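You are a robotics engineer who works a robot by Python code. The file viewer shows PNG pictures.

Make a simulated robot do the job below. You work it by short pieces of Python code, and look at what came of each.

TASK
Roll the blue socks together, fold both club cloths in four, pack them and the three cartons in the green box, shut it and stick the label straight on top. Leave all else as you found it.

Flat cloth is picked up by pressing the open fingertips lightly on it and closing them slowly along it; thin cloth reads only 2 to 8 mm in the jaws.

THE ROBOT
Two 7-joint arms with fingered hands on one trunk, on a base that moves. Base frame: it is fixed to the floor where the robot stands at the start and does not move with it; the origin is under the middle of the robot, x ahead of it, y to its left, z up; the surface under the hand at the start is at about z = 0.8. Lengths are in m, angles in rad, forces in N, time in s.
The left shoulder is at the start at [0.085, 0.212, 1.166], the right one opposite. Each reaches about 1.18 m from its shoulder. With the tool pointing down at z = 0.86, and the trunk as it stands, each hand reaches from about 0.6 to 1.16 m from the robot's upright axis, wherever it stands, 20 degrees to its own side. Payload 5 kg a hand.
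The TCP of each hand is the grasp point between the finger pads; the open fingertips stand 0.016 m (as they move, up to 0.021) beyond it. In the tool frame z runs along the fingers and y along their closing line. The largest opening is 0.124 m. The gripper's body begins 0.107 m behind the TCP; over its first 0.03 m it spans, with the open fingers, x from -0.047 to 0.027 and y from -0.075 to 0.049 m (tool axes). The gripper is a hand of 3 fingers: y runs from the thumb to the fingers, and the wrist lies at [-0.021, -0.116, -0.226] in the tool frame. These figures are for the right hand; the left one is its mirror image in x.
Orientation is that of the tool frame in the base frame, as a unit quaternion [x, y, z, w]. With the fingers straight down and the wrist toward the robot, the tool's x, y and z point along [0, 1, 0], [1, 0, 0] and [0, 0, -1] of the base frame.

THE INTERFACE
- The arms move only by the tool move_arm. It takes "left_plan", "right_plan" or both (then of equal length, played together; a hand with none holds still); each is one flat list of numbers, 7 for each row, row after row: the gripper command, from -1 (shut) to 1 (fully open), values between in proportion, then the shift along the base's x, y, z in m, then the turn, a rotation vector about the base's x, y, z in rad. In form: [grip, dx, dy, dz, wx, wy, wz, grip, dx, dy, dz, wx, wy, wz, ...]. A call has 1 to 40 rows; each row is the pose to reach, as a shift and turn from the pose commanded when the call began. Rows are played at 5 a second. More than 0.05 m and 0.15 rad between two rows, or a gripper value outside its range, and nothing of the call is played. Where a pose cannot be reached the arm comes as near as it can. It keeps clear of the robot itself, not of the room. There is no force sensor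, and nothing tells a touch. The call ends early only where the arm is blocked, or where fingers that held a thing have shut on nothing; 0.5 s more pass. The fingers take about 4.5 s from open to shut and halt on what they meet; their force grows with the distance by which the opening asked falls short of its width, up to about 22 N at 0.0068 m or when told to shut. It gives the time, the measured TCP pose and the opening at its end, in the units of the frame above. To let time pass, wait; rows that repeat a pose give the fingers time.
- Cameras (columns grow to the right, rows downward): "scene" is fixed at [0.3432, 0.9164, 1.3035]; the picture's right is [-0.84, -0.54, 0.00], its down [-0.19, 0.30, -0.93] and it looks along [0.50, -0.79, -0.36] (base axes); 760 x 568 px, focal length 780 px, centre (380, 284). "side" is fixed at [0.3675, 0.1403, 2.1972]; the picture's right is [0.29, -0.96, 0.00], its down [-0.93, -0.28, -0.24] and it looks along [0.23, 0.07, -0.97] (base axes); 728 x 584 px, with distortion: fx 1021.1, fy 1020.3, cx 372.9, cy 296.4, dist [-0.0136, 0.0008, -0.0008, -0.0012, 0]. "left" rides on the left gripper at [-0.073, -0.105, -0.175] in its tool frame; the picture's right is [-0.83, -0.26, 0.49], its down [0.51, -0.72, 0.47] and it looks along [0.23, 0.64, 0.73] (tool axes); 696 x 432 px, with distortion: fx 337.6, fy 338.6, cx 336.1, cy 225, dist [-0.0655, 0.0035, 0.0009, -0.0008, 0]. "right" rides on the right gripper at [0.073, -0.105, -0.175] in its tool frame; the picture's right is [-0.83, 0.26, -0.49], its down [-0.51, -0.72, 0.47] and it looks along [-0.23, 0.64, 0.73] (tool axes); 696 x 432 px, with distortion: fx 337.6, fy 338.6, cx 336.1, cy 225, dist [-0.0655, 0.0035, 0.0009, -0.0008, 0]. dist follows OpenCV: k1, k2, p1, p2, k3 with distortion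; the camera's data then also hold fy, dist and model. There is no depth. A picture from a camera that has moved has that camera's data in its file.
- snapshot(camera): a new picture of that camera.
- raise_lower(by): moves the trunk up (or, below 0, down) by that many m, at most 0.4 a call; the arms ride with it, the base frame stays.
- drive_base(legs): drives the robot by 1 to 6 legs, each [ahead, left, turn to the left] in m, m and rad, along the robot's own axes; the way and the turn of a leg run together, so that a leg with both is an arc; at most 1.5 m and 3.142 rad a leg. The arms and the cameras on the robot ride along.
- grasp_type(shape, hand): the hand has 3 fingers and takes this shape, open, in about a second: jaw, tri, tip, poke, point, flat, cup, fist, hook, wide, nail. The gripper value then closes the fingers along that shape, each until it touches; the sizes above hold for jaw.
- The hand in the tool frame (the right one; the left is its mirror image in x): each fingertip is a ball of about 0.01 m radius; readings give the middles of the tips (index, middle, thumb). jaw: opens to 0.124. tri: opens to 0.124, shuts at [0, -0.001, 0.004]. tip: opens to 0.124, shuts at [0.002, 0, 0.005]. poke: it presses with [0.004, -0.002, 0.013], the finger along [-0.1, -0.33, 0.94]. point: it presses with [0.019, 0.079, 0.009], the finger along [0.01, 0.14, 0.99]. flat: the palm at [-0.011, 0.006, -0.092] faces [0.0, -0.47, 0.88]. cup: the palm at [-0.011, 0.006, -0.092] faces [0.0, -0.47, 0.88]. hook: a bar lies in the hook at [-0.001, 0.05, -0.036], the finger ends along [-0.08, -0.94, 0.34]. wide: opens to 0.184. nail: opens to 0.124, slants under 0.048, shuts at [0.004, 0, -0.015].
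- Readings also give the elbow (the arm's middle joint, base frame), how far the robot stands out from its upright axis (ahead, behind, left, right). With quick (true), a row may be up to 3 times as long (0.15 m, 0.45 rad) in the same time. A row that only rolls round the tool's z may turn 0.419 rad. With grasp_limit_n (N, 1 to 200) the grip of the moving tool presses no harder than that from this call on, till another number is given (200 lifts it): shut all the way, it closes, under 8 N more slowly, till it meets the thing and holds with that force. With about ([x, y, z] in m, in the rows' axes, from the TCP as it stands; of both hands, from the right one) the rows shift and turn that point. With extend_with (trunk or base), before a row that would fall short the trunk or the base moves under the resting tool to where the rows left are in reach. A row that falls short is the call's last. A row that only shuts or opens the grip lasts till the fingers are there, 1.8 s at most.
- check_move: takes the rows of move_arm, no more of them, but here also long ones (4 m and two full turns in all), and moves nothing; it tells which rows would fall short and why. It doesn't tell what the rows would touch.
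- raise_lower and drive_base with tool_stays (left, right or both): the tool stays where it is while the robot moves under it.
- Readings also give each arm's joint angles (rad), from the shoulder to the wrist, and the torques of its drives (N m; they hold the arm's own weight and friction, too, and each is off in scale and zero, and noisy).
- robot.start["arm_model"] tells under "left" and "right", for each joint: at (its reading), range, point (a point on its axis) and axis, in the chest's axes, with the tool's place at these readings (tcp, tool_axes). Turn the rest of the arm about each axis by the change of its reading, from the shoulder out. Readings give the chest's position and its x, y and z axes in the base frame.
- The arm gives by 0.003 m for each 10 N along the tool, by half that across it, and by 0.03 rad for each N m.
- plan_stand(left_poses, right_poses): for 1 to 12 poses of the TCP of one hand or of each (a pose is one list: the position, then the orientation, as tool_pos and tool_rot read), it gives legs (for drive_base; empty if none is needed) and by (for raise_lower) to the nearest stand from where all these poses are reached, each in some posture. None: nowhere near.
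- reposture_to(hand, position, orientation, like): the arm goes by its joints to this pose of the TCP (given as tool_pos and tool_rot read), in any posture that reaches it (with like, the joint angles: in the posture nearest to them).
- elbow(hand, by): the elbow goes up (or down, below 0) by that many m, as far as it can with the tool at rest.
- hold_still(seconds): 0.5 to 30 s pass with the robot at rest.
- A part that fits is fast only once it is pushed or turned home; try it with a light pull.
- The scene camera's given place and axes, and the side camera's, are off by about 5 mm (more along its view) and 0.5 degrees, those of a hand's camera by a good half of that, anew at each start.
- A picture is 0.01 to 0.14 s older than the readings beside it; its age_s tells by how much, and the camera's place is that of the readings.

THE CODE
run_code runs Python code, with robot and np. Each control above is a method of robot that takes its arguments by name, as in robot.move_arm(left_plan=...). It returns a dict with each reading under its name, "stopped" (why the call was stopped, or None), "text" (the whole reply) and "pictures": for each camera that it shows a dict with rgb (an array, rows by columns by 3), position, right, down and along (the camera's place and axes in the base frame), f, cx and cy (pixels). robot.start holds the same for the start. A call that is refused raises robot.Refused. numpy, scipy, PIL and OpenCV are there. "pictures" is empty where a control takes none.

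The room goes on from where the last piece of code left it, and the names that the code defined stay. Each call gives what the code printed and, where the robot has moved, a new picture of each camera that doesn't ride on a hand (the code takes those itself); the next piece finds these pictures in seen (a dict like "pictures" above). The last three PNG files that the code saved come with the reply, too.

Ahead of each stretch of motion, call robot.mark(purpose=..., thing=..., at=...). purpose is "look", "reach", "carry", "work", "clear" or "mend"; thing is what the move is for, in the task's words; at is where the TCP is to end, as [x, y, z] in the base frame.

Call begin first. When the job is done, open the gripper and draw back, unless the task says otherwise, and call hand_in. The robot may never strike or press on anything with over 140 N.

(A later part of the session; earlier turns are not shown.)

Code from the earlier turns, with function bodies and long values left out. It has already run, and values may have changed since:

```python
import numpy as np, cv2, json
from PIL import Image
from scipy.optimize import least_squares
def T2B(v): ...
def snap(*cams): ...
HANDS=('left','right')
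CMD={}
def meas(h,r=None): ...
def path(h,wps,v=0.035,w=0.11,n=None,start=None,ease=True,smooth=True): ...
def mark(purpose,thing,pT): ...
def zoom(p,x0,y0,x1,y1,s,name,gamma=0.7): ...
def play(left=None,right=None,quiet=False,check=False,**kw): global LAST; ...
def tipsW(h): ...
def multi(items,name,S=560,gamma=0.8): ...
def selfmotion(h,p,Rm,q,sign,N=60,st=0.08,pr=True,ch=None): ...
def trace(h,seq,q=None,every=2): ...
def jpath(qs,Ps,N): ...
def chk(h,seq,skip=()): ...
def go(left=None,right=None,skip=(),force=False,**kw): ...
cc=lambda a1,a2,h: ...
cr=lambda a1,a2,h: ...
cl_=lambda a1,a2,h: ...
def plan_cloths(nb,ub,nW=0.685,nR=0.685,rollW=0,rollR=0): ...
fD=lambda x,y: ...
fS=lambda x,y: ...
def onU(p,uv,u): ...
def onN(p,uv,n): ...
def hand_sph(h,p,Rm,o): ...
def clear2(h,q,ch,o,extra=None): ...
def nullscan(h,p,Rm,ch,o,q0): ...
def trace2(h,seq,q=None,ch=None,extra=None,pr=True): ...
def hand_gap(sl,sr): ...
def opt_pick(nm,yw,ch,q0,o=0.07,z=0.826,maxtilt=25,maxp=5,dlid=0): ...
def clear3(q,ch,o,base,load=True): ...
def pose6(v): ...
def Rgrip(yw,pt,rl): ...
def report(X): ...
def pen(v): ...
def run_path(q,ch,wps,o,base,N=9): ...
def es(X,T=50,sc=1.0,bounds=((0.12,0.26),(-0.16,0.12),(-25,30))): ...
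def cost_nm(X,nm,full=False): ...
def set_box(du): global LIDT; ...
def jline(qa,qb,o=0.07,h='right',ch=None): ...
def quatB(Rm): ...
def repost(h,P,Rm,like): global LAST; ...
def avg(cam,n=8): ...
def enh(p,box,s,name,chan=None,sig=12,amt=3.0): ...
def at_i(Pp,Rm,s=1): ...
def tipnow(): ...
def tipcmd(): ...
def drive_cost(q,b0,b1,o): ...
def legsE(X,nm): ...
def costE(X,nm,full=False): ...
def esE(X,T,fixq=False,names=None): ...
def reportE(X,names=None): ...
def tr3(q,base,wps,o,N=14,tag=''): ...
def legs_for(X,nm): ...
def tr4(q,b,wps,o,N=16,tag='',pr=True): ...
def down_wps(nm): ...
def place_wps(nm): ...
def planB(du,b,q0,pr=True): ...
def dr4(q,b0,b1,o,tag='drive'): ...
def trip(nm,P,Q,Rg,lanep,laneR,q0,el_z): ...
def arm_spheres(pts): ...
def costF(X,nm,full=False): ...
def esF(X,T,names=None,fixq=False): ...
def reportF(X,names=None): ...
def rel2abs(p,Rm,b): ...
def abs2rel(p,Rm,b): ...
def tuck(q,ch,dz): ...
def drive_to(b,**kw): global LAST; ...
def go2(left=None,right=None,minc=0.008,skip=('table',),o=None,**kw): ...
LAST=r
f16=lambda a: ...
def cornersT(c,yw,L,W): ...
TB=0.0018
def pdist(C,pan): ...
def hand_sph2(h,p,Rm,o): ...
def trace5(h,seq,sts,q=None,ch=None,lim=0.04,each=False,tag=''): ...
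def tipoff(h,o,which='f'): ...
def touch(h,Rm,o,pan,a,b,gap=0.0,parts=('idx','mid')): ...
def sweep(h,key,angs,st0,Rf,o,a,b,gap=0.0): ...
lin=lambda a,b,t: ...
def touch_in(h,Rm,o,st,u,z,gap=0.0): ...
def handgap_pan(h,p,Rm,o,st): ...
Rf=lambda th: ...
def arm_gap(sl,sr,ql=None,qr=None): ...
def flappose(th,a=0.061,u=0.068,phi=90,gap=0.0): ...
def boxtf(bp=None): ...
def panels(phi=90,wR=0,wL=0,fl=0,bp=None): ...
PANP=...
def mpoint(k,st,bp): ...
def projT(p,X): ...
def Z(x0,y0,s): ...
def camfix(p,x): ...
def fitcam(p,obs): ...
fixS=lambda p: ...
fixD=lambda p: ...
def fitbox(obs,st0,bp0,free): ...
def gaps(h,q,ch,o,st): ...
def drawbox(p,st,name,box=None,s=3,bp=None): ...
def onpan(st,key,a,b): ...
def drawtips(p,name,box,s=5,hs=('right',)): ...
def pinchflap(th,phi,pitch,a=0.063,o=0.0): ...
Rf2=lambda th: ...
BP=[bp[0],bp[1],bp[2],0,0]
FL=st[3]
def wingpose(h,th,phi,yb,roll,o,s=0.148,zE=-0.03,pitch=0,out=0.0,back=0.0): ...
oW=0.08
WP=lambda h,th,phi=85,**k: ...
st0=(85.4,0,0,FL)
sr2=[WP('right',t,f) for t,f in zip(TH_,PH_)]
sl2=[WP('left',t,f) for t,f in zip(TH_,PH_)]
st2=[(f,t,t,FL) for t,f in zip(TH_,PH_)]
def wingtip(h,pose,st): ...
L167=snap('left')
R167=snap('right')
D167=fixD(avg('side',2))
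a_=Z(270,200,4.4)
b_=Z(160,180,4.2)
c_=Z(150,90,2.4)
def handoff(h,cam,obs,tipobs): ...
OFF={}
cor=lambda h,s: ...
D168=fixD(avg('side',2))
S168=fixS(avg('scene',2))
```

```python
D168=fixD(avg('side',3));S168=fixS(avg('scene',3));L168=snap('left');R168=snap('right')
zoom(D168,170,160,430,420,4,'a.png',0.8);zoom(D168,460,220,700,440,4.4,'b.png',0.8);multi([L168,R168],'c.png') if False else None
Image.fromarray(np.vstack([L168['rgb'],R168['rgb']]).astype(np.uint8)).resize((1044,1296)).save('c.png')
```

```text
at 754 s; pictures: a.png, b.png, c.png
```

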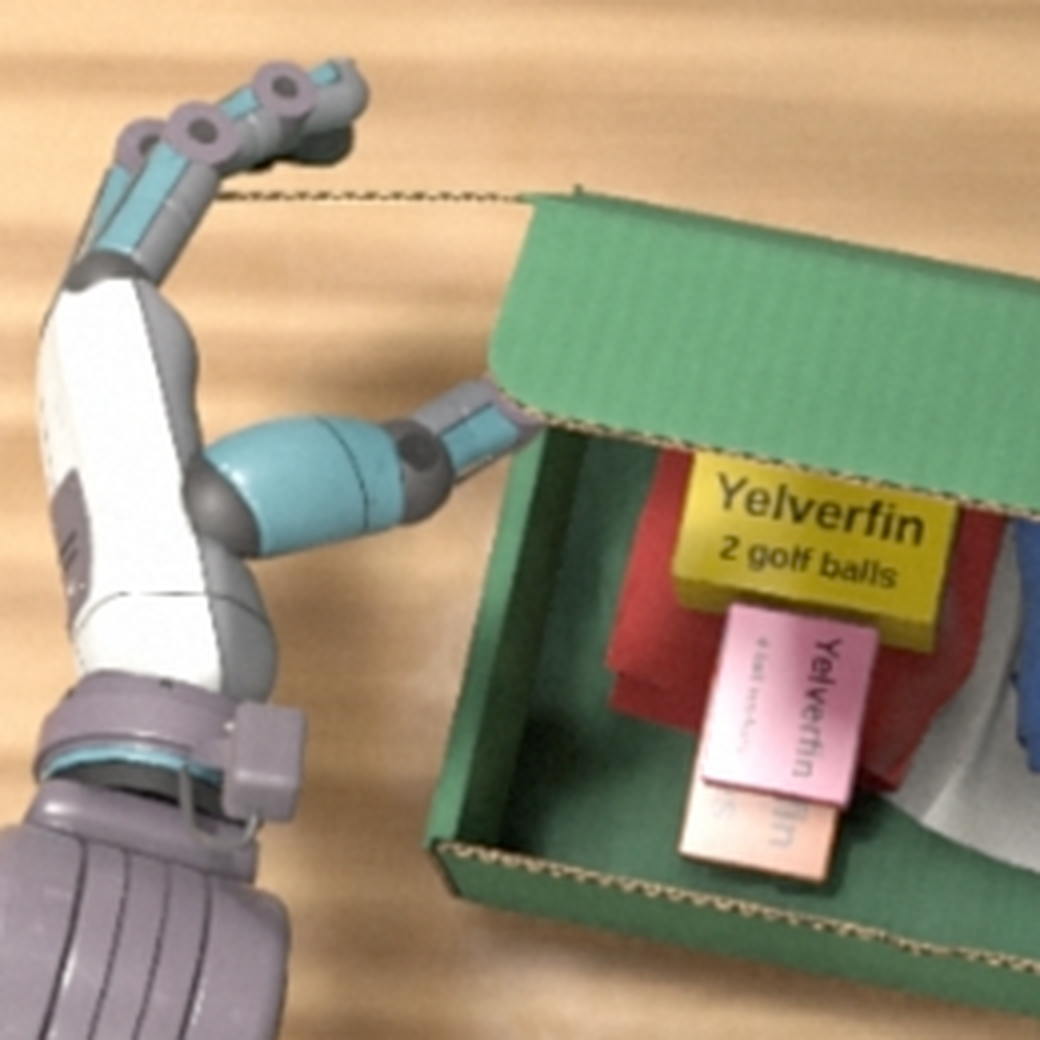

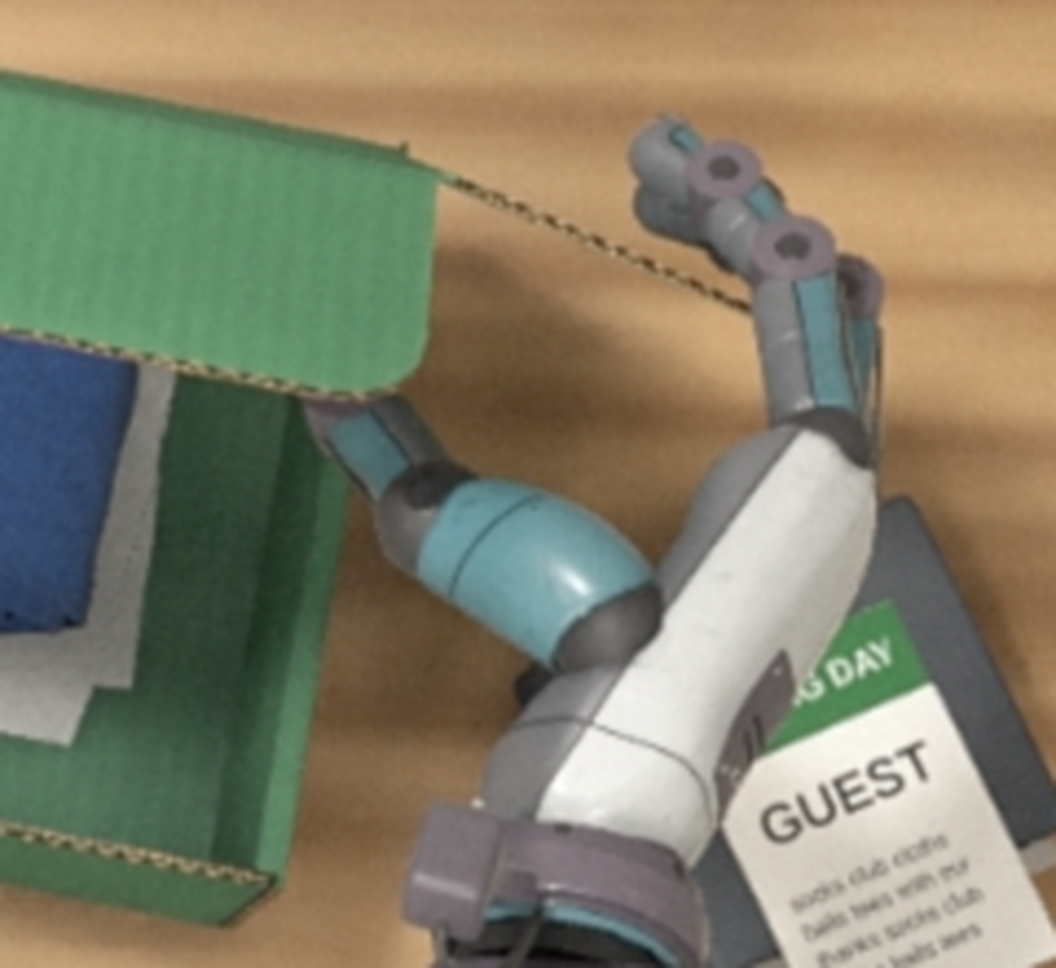

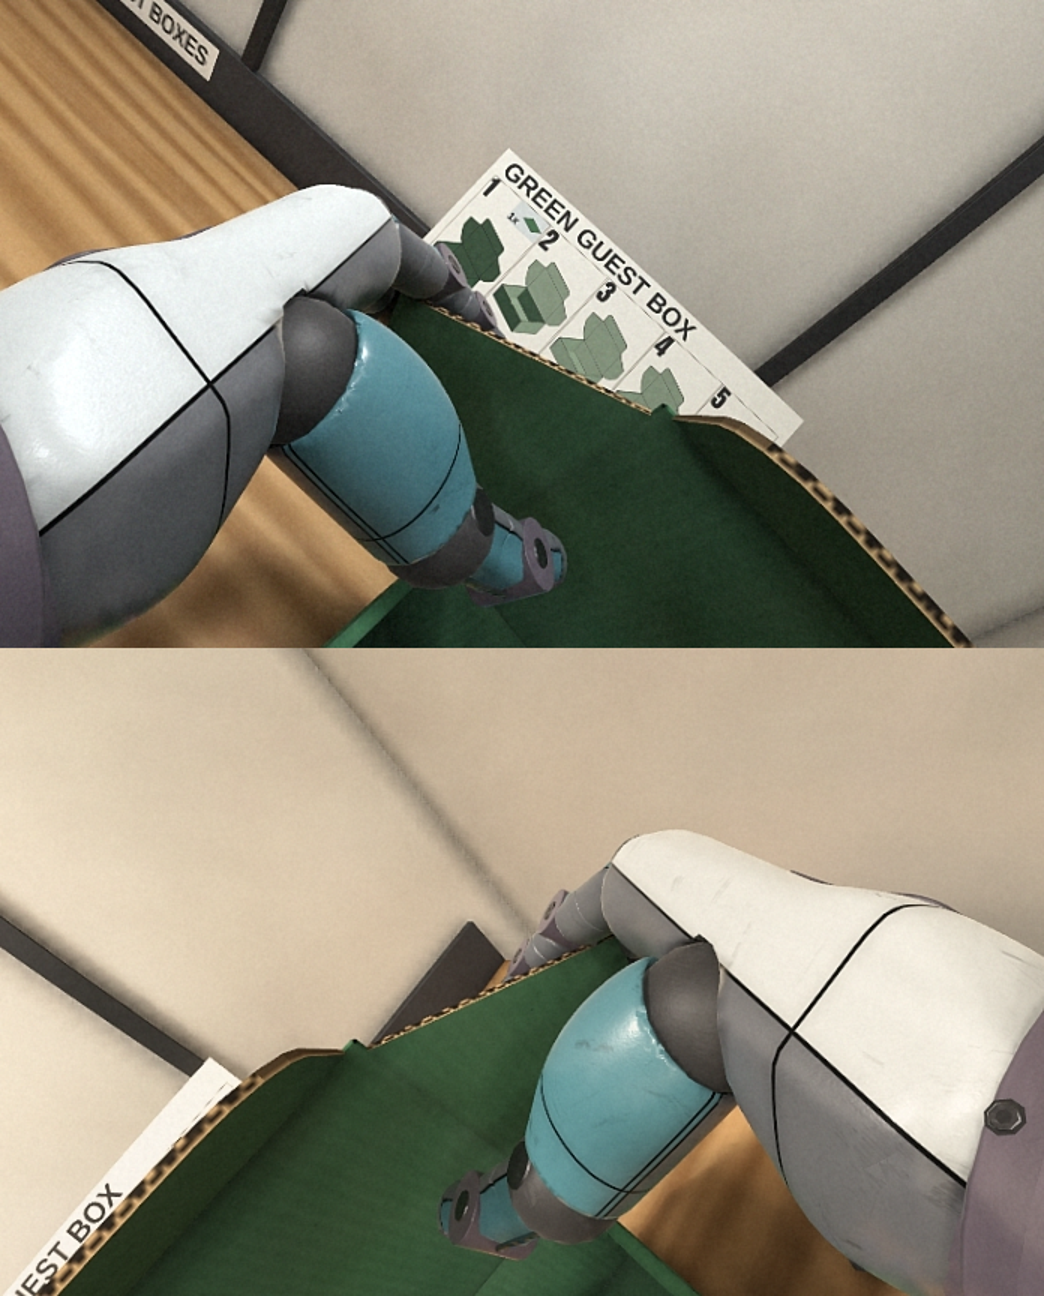

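```python
a_=Z(170,160,4);b_=Z(460,220,4.4);c_=Z(230,40,1.8)
def shiftcam(p,x): q=dict(p);q['position']=np.array(p['position'])+(T2B(x)-T2B(np.zeros(3)));return q
L_=shiftcam(L168,OFF['left']);R_=shiftcam(R168,OFF['right'])
PANP['wLm']=('wL',0.09,0.179);PANP['wRm']=('wR',0.09,0.179)
obs=[(S168,'FLt',c_(595,719)),(S168,'FLb',c_(579,904)),(S168,'BLt',c_(209,624)),(S168,'BLb',c_(212,790)),(S168,'cL',c_(340,279)),(S168,'FRt',c_(721,503)),(S168,'fR',c_(620,139)),(S168,'wRt',c_(574,222)),
(D168,'FLt',a_(426,843)),(D168,'FRt',b_(281,880)),(D168,'cL',a_(535,200)),(D168,'cR',b_(440,175)),(D168,'fL',a_(530,412)),(D168,'fR',b_(372,394)),(D168,'wLm',a_(228,196)),(D168,'wRm',b_(748,308)),(L_,'cL',np.array([668,404])/1.5),(R_,'cR',np.array([354,1040-648])/1.5),(L_,'wLt',np.array([398,297])/1.5)]
stN,bp=fitbox(obs,(70,12,12,FL),BP,['phi','wR','wL','fl','dn','du','yaw'])
BP=[bp[0],bp[1],bp[2],0,0];YB=BP[2]
for h,k in (('left','wL'),('right','wR')):
    p,Rm=meas(h);p=p+OFF[h]
    print(h,[np.round(Rm.T@(onpan(stN,k,0.104,s)-p),3) for s in (0.174,0.15,0.13,0.095)],np.round(LAST[h+'_fingertips'],3).tolist())
```

```text
{'phi': 70.9437, 'wR': 13.345, 'wL': 11.4449, 'fl': 41.7438, 'dn': 0.0126, 'du': 0.0018, 'yaw': -10.7459, 'tilt': 0.0, 'dz': 0.0}
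  res {'FLt': [-0.5, 2.0], 'FLb': [-0.3, 0.9], 'BLt': [-1.4, -2.1], 'BLb': [-2.5, -2.2], 'cL': [-0.3, 3.8], 'FRt': [1.0, 1.9], 'fR': [-3.7, -1.2], 'wRt': [-2.2, 5.0], 'cR': [-3.2, -0.0], 'fL': [-1.8, -0.8], 'wLm': [1.3, 1.3], 'wRm': [0.0, -0.6], 'wLt': [2.9, 2.3]}
left [array([ 0.003,  0.052, -0.051]), array([ 0.021,  0.056, -0.037]), array([ 0.037,  0.06 , -0.025]), array([ 0.064,  0.066, -0.004])] [[-0.009, 0.05, 0.005], [0.015, 0.049, 0.005], [-0.001, -0.052, 0.004]]
right [array([-0.003,  0.056, -0.054]), array([-0.021,  0.061, -0.039]), array([-0.037,  0.064, -0.027]), array([-0.064,  0.071, -0.006])] [[0.008, 0.049, 0.005], [-0.016, 0.052, 0.005], [0.0, -0.052, 0.003]]
at 754 s; pictures: none, as the robot has not moved
```

```python
def plan_squeeze(h,st_now,THs,PHs):
    k='wL' if h=='left' else 'wR';p,Rm=meas(h);p=p+OFF[h];Rm=CMD[h][1];E=Rm.T@(onpan(st_now,k,0.104,0.174)-p)
    tips=np.array(LAST[h+'_fingertips'])[:2];out=[];stick=None;info=[]
    for th,ph in zip(THs,PHs):
        O,e1,e2,m,P=panels(ph,th,th,FL)[k];p=O+0.104*e1+0.174*e2-Rm@E
        C=p+tips@Rm.T-O;w=C@m-0.0105-TB
        if stick is None and w.min()<0:
            c=C.mean(0);stick=(th,c@e1,c@e2)
        if stick is not None:
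            d=stick[1]-0.0105*np.radians(th-stick[0])*0.7;p=O+d*e1+stick[2]*e2-Rm@tips.mean(0)
            w=(p+tips@Rm.T-O)@m-0.0105-TB;p=p-m*w.min();info.append((th,round(d,3),round(stick[2],3)))
        out.append((p,Rm,oW))
    print(h,info);return out
TH_=[17,23,29,35,41,47,54,61,68,75,82,89,95];PH_=[73,75,77,79,80,81,81,81,81,81,81,81,80]
sl2=plan_squeeze('left',stN,TH_,PH_);sr2=plan_squeeze('right',stN,TH_,PH_);st2=[(f,t,t,FL) for t,f in zip(TH_,PH_)]
print(np.round([s[0] for s in sr2],3).tolist(),meas('right')[0]+OFF['right'])
qr2=trace5('right',sr2,st2,lim=0.04);ql2=trace5('left',sl2,st2,lim=0.04);print('arms',arm_gap(sl2,sr2))
```

```text
left [(29, np.float64(0.059), np.float64(0.143)), (35, np.float64(0.058), np.float64(0.143)), (41, np.float64(0.058), np.float64(0.143)), (47, np.float64(0.057), np.float64(0.143)), (54, np.float64(0.056), np.float64(0.143)), (61, np.float64(0.055), np.float64(0.143)), (68, np.float64(0.054), np.float64(0.143)), (75, np.float64(0.053), np.float64(0.143)), (82, np.float64(0.052), np.float64(0.143)), (89, np.float64(0.051), np.float64(0.143)), (95, np.float64(0.051), np.float64(0.143))]
right [(29, np.float64(0.056), np.float64(0.142)), (35, np.float64(0.055), np.float64(0.142)), (41, np.float64(0.055), np.float64(0.142)), (47, np.float64(0.054), np.float64(0.142)), (54, np.float64(0.053), np.float64(0.142)), (61, np.float64(0.052), np.float64(0.142)), (68, np.float64(0.051), np.float64(0.142)), (75, np.float64(0.05), np.float64(0.142)), (82, np.float64(0.049), np.float64(0.142)), (89, np.float64(0.048), np.float64(0.142)), (95, np.float64(0.048), np.float64(0.142))]
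[[0.691, -0.197, 1.06], [0.687, -0.192, 1.06], [0.686, -0.188, 1.061], [0.685, -0.185, 1.061], [0.682, -0.181, 1.061], [0.681, -0.177, 1.061], [0.677, -0.171, 1.06], [0.674, -0.166, 1.06], [0.672, -0.161, 1.059], [0.671, -0.156, 1.059], [0.67, -0.15, 1.059], [0.669, -0.145, 1.058], [0.667, -0.14, 1.057]] [ 0.6907 -0.1985  1.059 ]
   right [ 0.39  0.11 -0.02  1.85 -0.46 -0.97  1.86] elb [ 0.03 -0.21  0.93] err 0.0001 marg 0.51 q6 -0.94 dq 0.02 {'lid': (0.032, 'idx0'), 'wR': (-0.012, 'mid2')}
   left [ 0.73  0.11 -0.54  1.48  0.02 -0.71  1.71] elb [0.07 0.31 1.  ] err 0.0001 marg 0.51 q6 -0.63 dq 0.02 {'lid': (0.035, 'idx0'), 'wL': (-0.007, 'mid1.7')}
arms 0.127
at 754 s; pictures: none, as the robot has not moved
```

```python
r=play(left=cor('left',sl2[:7]),right=cor('right',sr2[:7]))
D169=fixD(avg('side',2));drawbox(D169,st2[6],'a.png',(150,120,728,450),2);S169=fixS(avg('scene',2));drawbox(S169,st2[6],'b.png',(230,40,640,550),1.8)
```

```text
stopped: None clock 755.5
left [0.7261 0.1181 1.0545] ypr [ 43.4   0.5 -68. ] err mm [ 0.1  2.2 -0.1] open 0.0819 elbow [0.085 0.327 1.006] 
   q [0.761, 0.131, -0.536, 1.422, 0.068, -0.67, 1.682] tq [37.01, -1.56, 2.03, 14.25, 0.05, 2.55, -0.38]
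right [ 0.6716 -0.1766  1.0648] ypr [-66.4  -0.1  67.9] err mm [-0.9 -2.  -0.7] open 0.0804 elbow [ 0.044 -0.265  0.934] 
   q [0.398, 0.227, -0.033, 1.864, -0.386, -1.002, 1.909] tq [27.44, 4.81, -2.16, 18.9, -0.36, 1.65, -0.96]
at 755 s; pictures: scene, side, a.png, b.png
```

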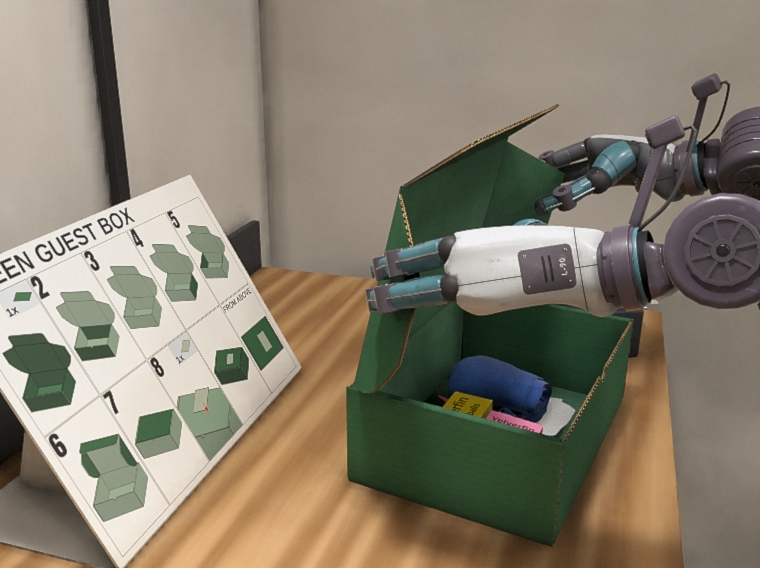

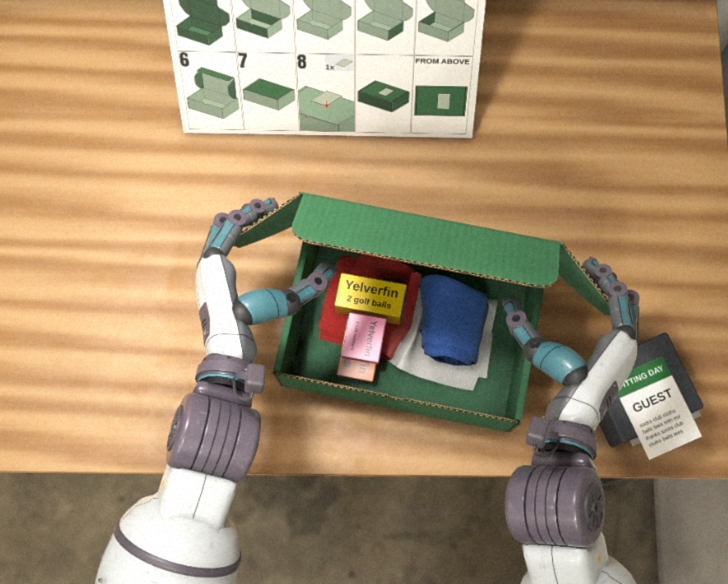

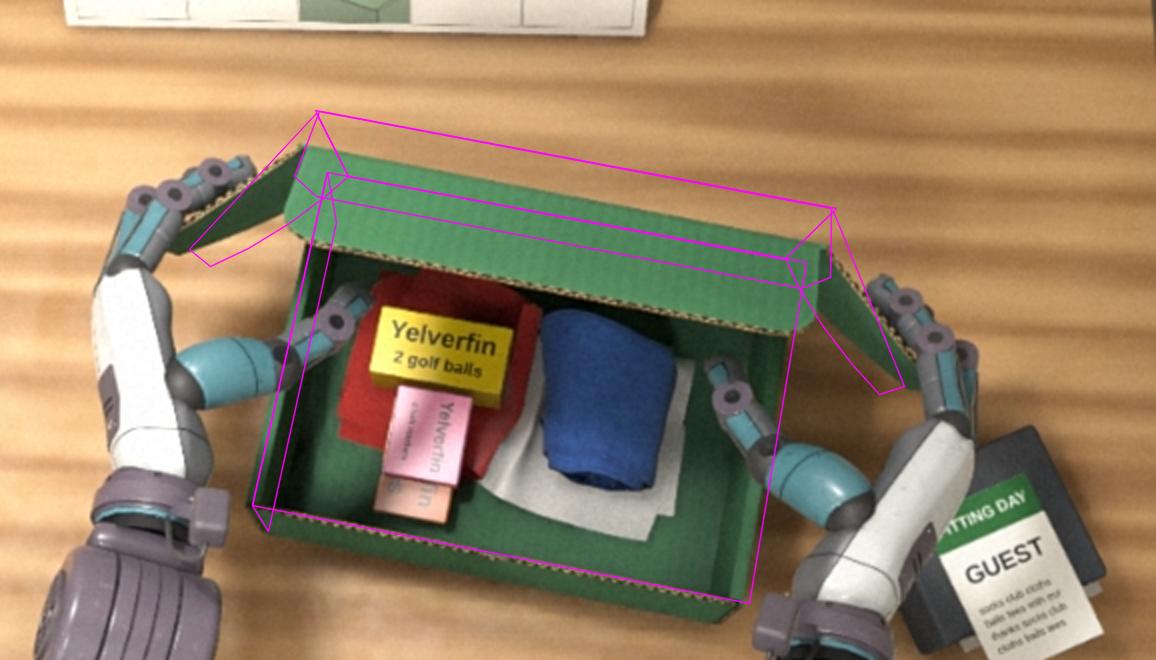

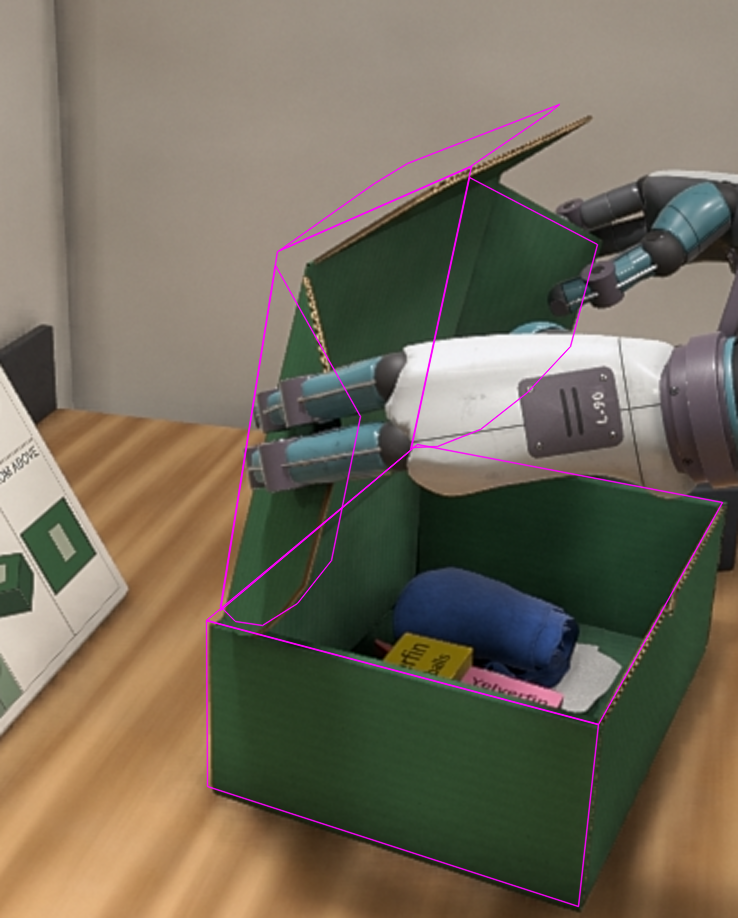

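```python
D169=fixD(avg('side',3));S169=fixS(avg('scene',3));L169=snap('left');R169=snap('right')
zoom(D169,180,170,400,400,4.6,'a.png',0.8);zoom(D169,470,220,690,440,4.6,'b.png',0.8)
Image.fromarray(np.vstack([L169['rgb'],R169['rgb']]).astype(np.uint8)).resize((1044,1296)).save('c.png')
```

```text
at 755 s; pictures: a.png, b.png, c.png
```

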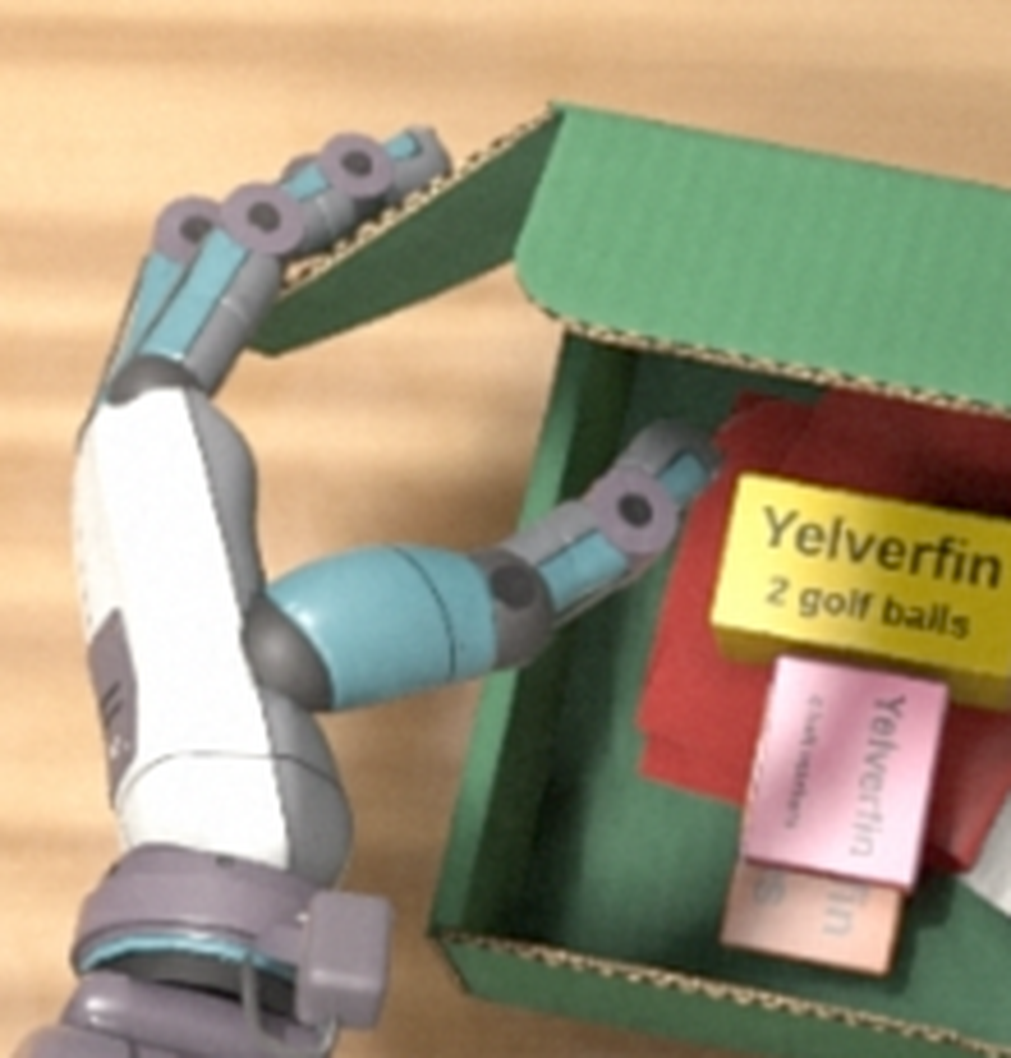

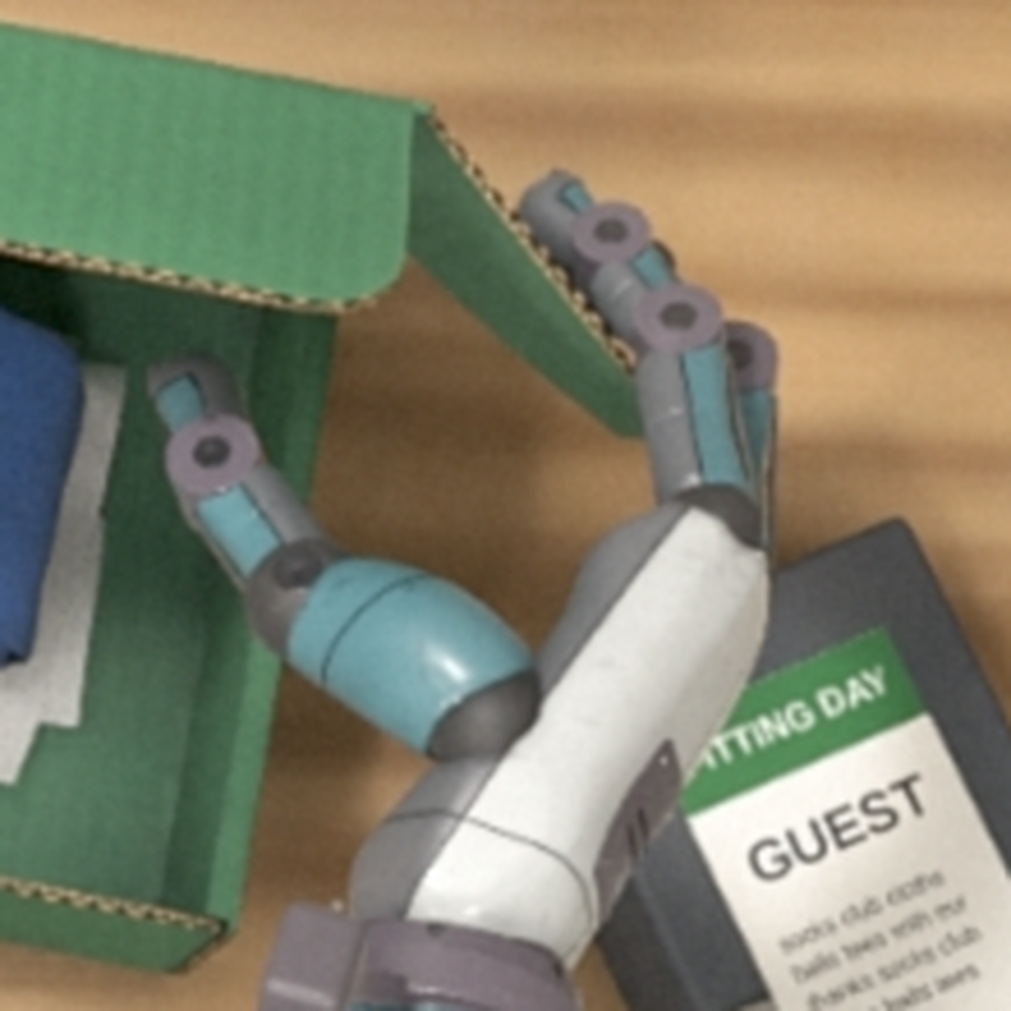

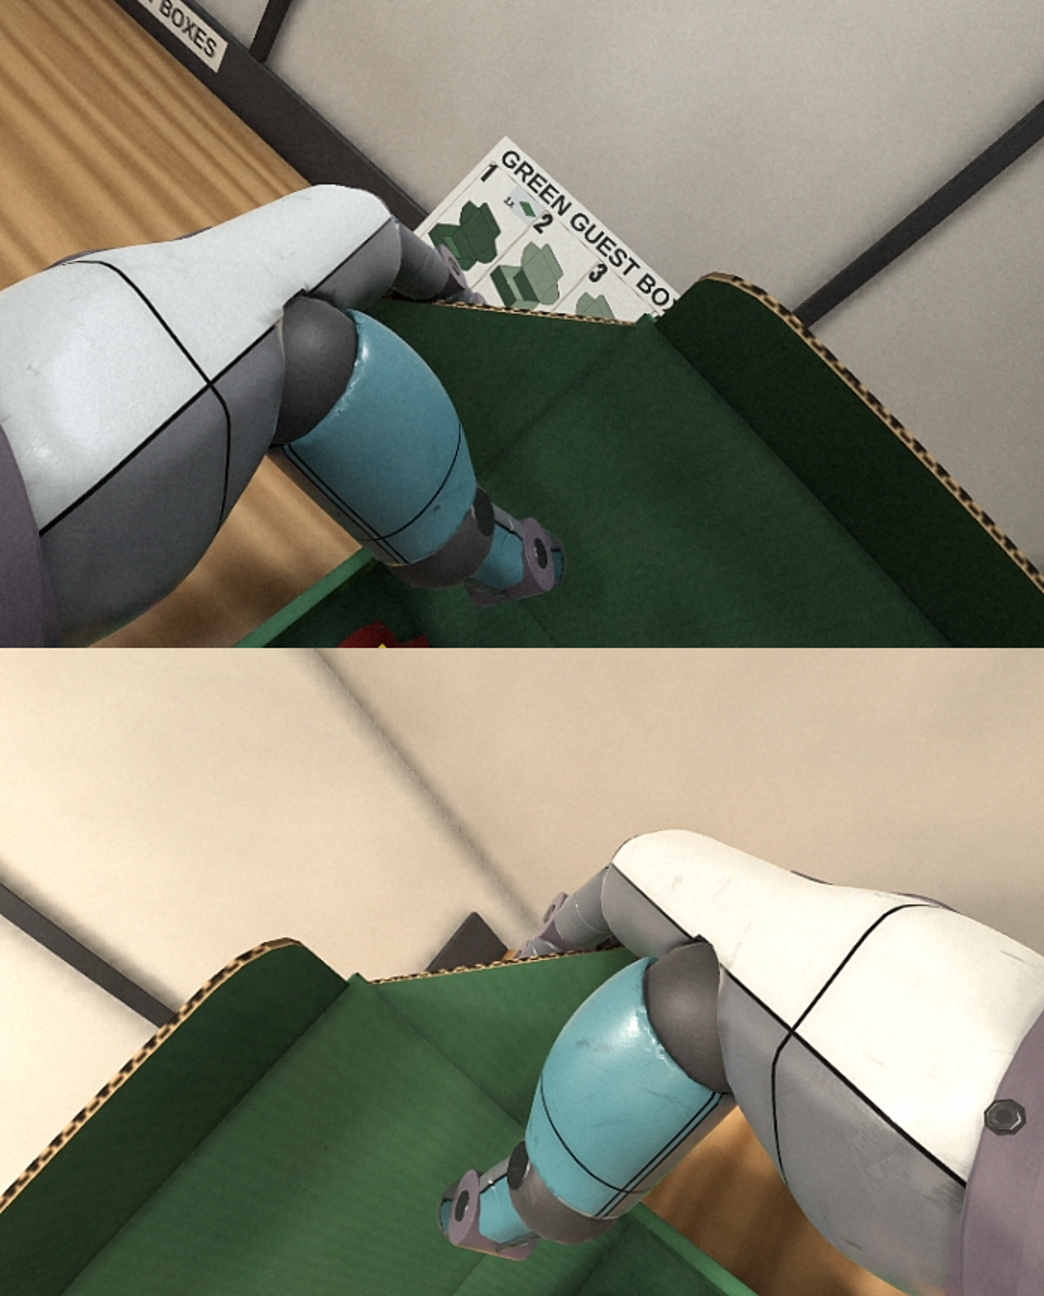

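```python
a_=Z(180,170,4.6);b_=Z(470,220,4.6);c_=Z(230,40,1.8)
L_=shiftcam(L169,OFF['left']);R_=shiftcam(R169,OFF['right'])
obs=[(S169,'FLt',c_(597,722)),(S169,'FLb',c_(583,909)),(S169,'BLt',c_(209,622)),(S169,'BLb',c_(214,793)),(S169,'cL',c_(308,266)),(S169,'FRt',c_(724,503)),(S169,'fR',c_(586,118)),(S169,'wRt',c_(598,240)),
(D169,'FLt',a_(428,934)),(D169,'FRt',b_(235,930)),(D169,'cL',a_(552,103)),(D169,'cR',b_(432,106)),(D169,'fL',a_(562,319)),(D169,'fR',b_(345,305)),(D169,'wLl',a_(272,355)),(D169,'wRl',b_(622,436)),(L_,'cL',np.array([647,315])/1.5),(R_,'cR',np.array([356,973-648])/1.5),(L_,'wLt',np.array([385,296])/1.5)]
stN,bp=fitbox(obs,(76,40,40,FL),BP,['phi','wR','wL','fl','dn','du','yaw'])
BP=[bp[0],bp[1],bp[2],0,0];YB=BP[2]
def tips_on(h,st,key=None):
    O,e1,e2,m,P=panels(*st)[key or ('wL' if h=='left' else 'wR')];return np.array([[(t+OFF[h]-O)@e for e in (e1,e2,m)] for t in tipsW(h)])
for h in HANDS: print(h,np.round(tips_on(h,stN),4).tolist())
```

```text
{'phi': 76.5045, 'wR': 38.6602, 'wL': 39.0442, 'fl': 41.9201, 'dn': 0.0105, 'du': 0.005, 'yaw': -10.7982, 'tilt': 0.0, 'dz': 0.0}
  res {'FLt': [0.3, 1.2], 'FLb': [-0.8, 0.8], 'BLt': [-0.6, 0.7], 'BLb': [-2.9, -1.9], 'cL': [3.0, 2.2], 'FRt': [1.1, 1.4], 'fR': [-1.7, -1.0], 'wRt': [-0.4, 2.6], 'cR': [-1.0, -1.6], 'fL': [-0.5, -0.5], 'wLl': [0.5, -4.2], 'wRl': [-0.7, -2.0], 'wLt': [-3.7, 1.4]}
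left [[0.0431, 0.1547, 0.0112], [0.0551, 0.1344, 0.007], [0.0193, 0.1628, -0.0869]]
right [[0.0441, 0.1531, 0.014], [0.0554, 0.1339, 0.0087], [0.0192, 0.1616, -0.0836]]
at 755 s; pictures: none, as the robot has not moved
```

```python
def plan_stick(h,st_now,sts,extra=0.0):
    k='wL' if h=='left' else 'wR';Rm=CMD[h][1];tips=np.array(LAST[h+'_fingertips'])[:2];T0=tips_on(h,st_now)[:2];c=T0.mean(0);w0=T0[:,2].min();out=[]
    th0=st_now[2 if h=='left' else 1];e0=CMD[h][0]-meas(h)[0]
    for i,st in enumerate(sts):
        th=st[2 if h=='left' else 1];O,e1,e2,m,P=panels(*st)[k];d=c[0]-0.0105*np.radians(th-th0)*0.7
        p=O+d*e1+c[1]*e2-Rm@tips.mean(0);w=(p+tips@Rm.T-O)@m;p=p-m*(w.min()-w0+extra*(i+1)/len(sts))
        out.append((p-OFF[h]+e0,Rm,CMD[h][2]))
    return out
TH_=[46,54,62,70,78,85,91,95];PH_=[77.5,78.5,79,80,80,80,80,79];st2=[(f,t,t,FL) for t,f in zip(TH_,PH_)]
sl2=plan_stick('left',stN,st2,0.0);sr2=plan_stick('right',stN,st2,0.0)
print(np.round([s[0] for s in sr2],3).tolist(),CMD['right'][0]);print('arms',arm_gap(sl2,sr2))
r=play(left=sl2,right=sr2)
D170=fixD(avg('side',3));drawbox(D170,st2[-1],'a.png',(200,150,680,450),2.4);S170=fixS(avg('scene',3));drawbox(S170,st2[-1],'b.png',(300,40,680,550),1.8)
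L170=snap('left');R170=snap('right');Image.fromarray(np.vstack([L170['rgb'],R170['rgb']]).astype(np.uint8)).resize((1044,1296)).save('c.png')
```

```text
[[0.67, -0.17, 1.065], [0.668, -0.164, 1.065], [0.667, -0.157, 1.065], [0.668, -0.152, 1.066], [0.667, -0.147, 1.065], [0.667, -0.142, 1.065], [0.667, -0.138, 1.065], [0.665, -0.135, 1.064]] [ 0.6725 -0.1746  1.0655]
arms 0.112
stopped: None clock 757.6
left [0.7078 0.0884 1.0537] ypr [ 42.7   1.8 -67.8] err mm [1.  6.2 0.2] open 0.0837 elbow [0.078 0.325 1.001] 
   q [0.742, 0.133, -0.595, 1.477, -0.024, -0.71, 1.785] tq [31.83, -6.91, -2.36, 14.24, 1.97, 2.95, -0.45]
right [ 0.6635 -0.141   1.0647] ypr [-65.3   1.6  67.7] err mm [-1.3 -6.3  1. ] open 0.0822 elbow [ 0.047 -0.264  0.936] 
   q [0.405, 0.234, -0.122, 1.873, -0.459, -1.058, 1.991] tq [24.94, -2.18, -7.54, 17.3, 1.95, 2.19, -1.03]
at 758 s; pictures: scene, side, a.png, b.png, c.png
```

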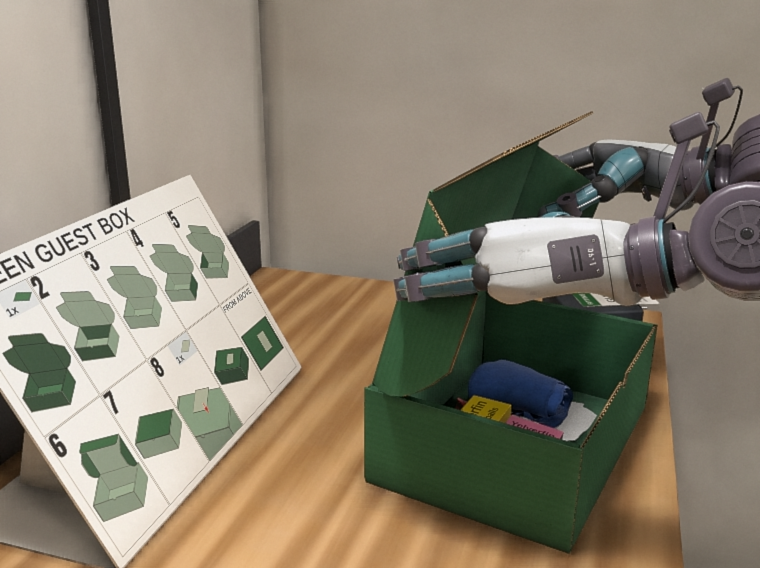

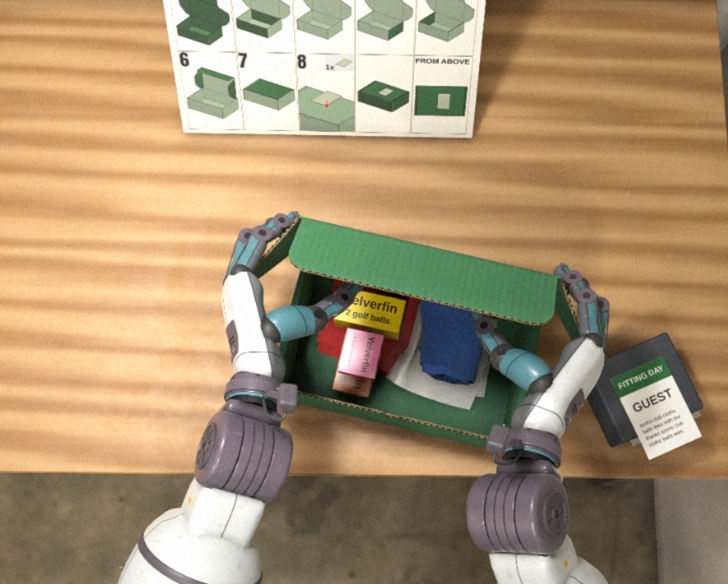

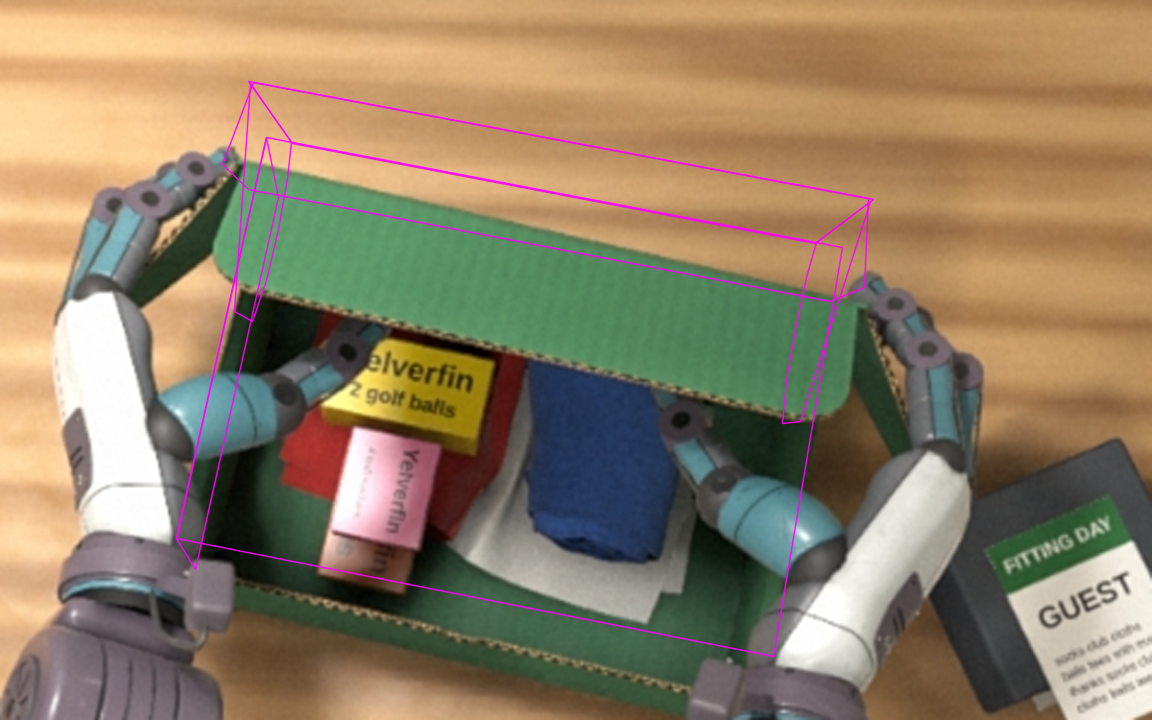

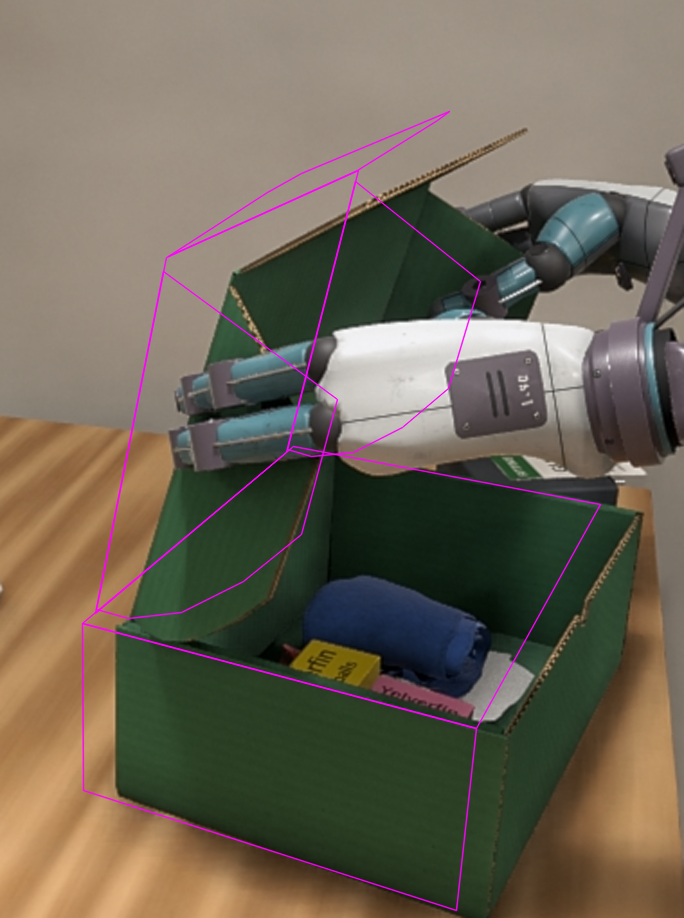

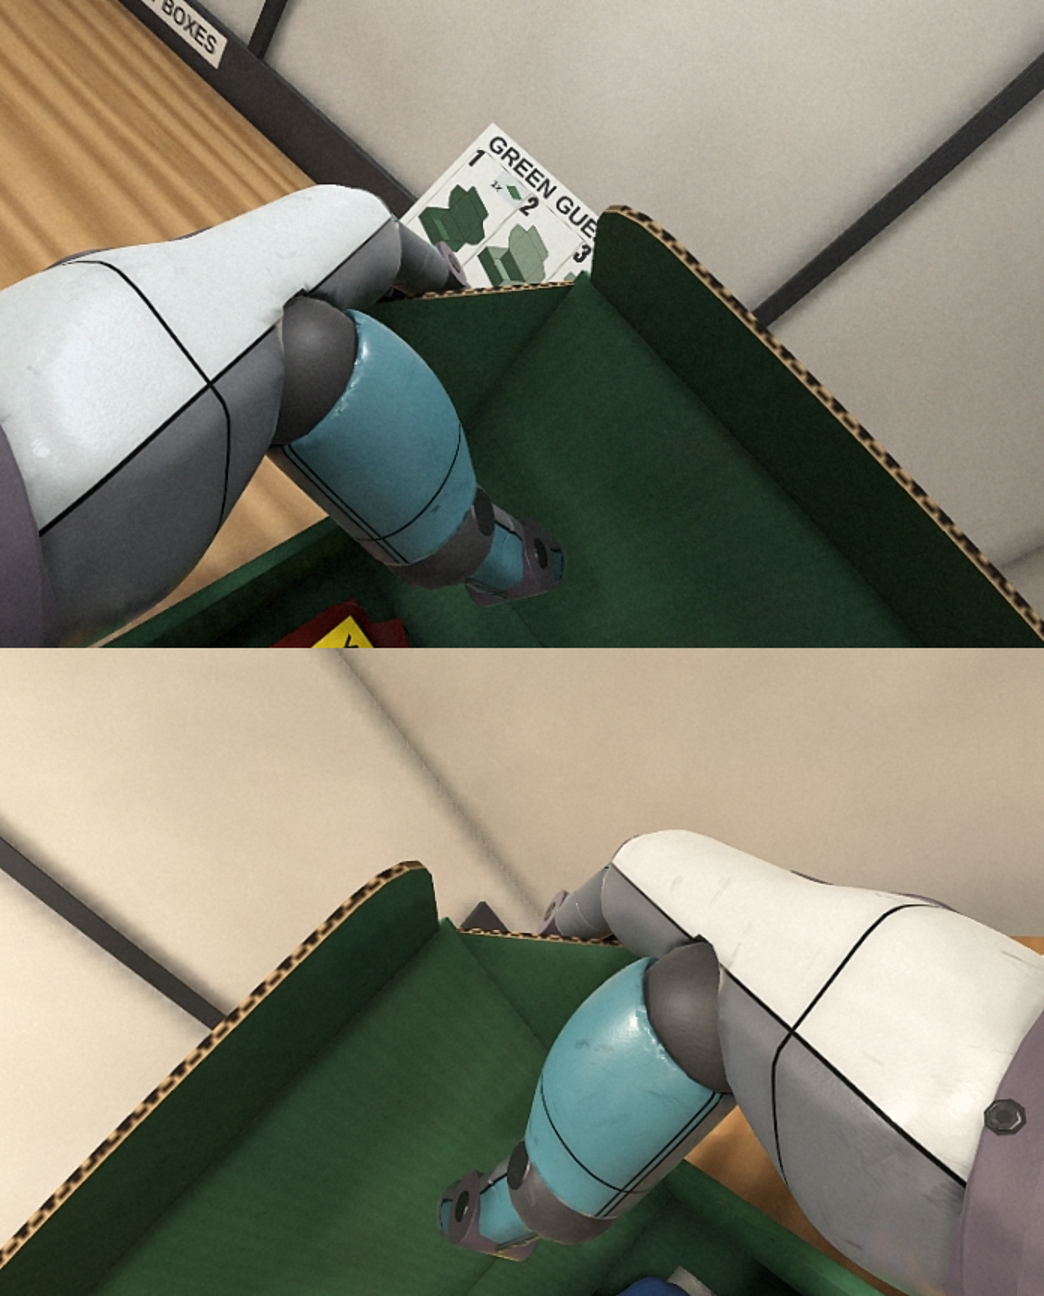

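```python
a_=Z(200,150,2.4);c_=Z(300,40,1.8)
L_=shiftcam(L170,OFF['left']);R_=shiftcam(R170,OFF['right'])
obs=[(S170,'FLt',c_(503,736)),(S170,'BLt',c_(116,627)),(S170,'BLb',c_(118,794)),(S170,'cL',c_(234,273)),(S170,'FRt',c_(642,514)),(S170,'fR',c_(521,131)),(S170,'wLl',c_(272,598)),
(D170,'cL',a_(243,160)),(D170,'cR',a_(866,305)),(D170,'fL',a_(238,287)),(D170,'fR',a_(815,417)),(D170,'wLl',a_(140,310)),(D170,'wRl',a_(895,458)),(L_,'cL',np.array([585,272])/1.5),(R_,'cR',np.array([445,918-648])/1.5)]
stN,bp=fitbox(obs,(74,53,53,FL),BP,['phi','wR','wL','fl','dn','du','yaw'])
BP=[bp[0],bp[1],bp[2],0,0];YB=BP[2]
for h in HANDS: print(h,np.round(tips_on(h,stN),4).tolist())
Rb,_=boxtf();eN=Rb[:,0];eU=Rb[:,1]
def seat(h,st,d,s,gap,Rm=None):
    k='wL' if h=='left' else 'wR';Rm=CMD[h][1] if Rm is None else Rm;sg=1 if h=='right' else -1
    tips=np.array([[0.009*sg,0.05,0.005],[-0.016*sg,0.05,0.005]]);O,e1,e2,m,P=panels(*st)[k]
    p=O+d*e1+s*e2-Rm@tips.mean(0);w=(p+tips@Rm.T-O)@m-0.0105-TB;return (p-m*(w.min()-gap)-OFF[h],Rm,oW)
for h in HANDS:
    t=seat(h,(83,23,23,FL),0.087,0.135,0.004);print(h,np.round(t[0],3),np.round(Rb.T@(t[0]-CMD[h][0]),3),handgap_pan(h,t[0]+OFF[h],t[1],oW,(83,23,23,FL)))
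```

```text
{'phi': 73.2861, 'wR': 58.1325, 'wL': 59.0398, 'fl': 42.0975, 'dn': -0.0096, 'du': 0.0063, 'yaw': -12.2029, 'tilt': 0.0, 'dz': 0.0}
  res {'FLt': [2.5, 0.4], 'BLt': [-2.7, -0.6], 'BLb': [-4.0, -0.9], 'cL': [0.6, 3.4], 'FRt': [-3.6, -1.7], 'fR': [-1.3, -2.0], 'wLl': [-1.7, 3.0], 'cR': [-2.4, -1.4], 'fL': [-1.5, -0.4], 'wRl': [3.8, 10.9]}
left [[0.0108, 0.1549, 0.0088], [0.0255, 0.1349, 0.0086], [0.0196, 0.1641, -0.0935]]
right [[0.0024, 0.1518, 0.0066], [0.0166, 0.1316, 0.0072], [0.0131, 0.1628, -0.0948]]
left [0.744 0.155 1.051] [ 0.021  0.079 -0.002] {'lid': (0.06, 'thb0'), 'wR': (0.291, 'thb0'), 'wL': (0.002, 'mid0.7'), 'flap': (0.09, 'thb0')}
right [ 0.66  -0.221  1.062] [ 0.014 -0.086 -0.001] {'lid': (0.063, 'thb0'), 'wR': (0.002, 'mid0.7'), 'wL': (0.294, 'thb0'), 'flap': (0.093, 'thb0')}
at 758 s; pictures: none, as the robot has not moved
```

```python
tl=seat('left',(82,26,26,FL),0.086,0.135,0.003);tr_=seat('right',(82,26,26,FL),0.086,0.135,0.003)
mark('mend','wings of the green box lid',tr_[0])
sl=path('left',[tl],n=6);sr=path('right',[tr_],n=6)
r=play(left=sl,right=sr)
D171=fixD(avg('side',3));drawbox(D171,(82,26,26,FL),'a.png',(170,150,700,450),2.4);S171=fixS(avg('scene',3));drawbox(S171,(82,26,26,FL),'b.png',(280,40,680,568),1.8)
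L171=snap('left');R171=snap('right');Image.fromarray(np.vstack([L171['rgb'],R171['rgb']]).astype(np.uint8)).resize((1044,1296)).save('c.png')
```

```text
stopped: None clock 760.0
left [0.7372 0.1543 1.0495] ypr [ 43.1   0.7 -68. ] err mm [ 0.6 -0.2 -0.4] open 0.0804 elbow [0.091 0.366 1.025] 
   q [0.806, 0.213, -0.595, 1.377, 0.136, -0.62, 1.726] tq [40.1, 2.11, 5.27, 12.72, -0.71, 2.58, -0.26]
right [ 0.6532 -0.2177  1.0607] ypr [-66.1   0.1  67.9] err mm [-0.2  0.  -0.2] open 0.0792 elbow [ 0.025 -0.323  0.942] 
   q [0.337, 0.346, -0.033, 1.906, -0.312, -1.002, 1.97] tq [25.63, 12.15, 3.45, 17.56, -1.26, 1.04, -0.84]
at 760 s; pictures: scene, side, a.png, b.png, c.png
```

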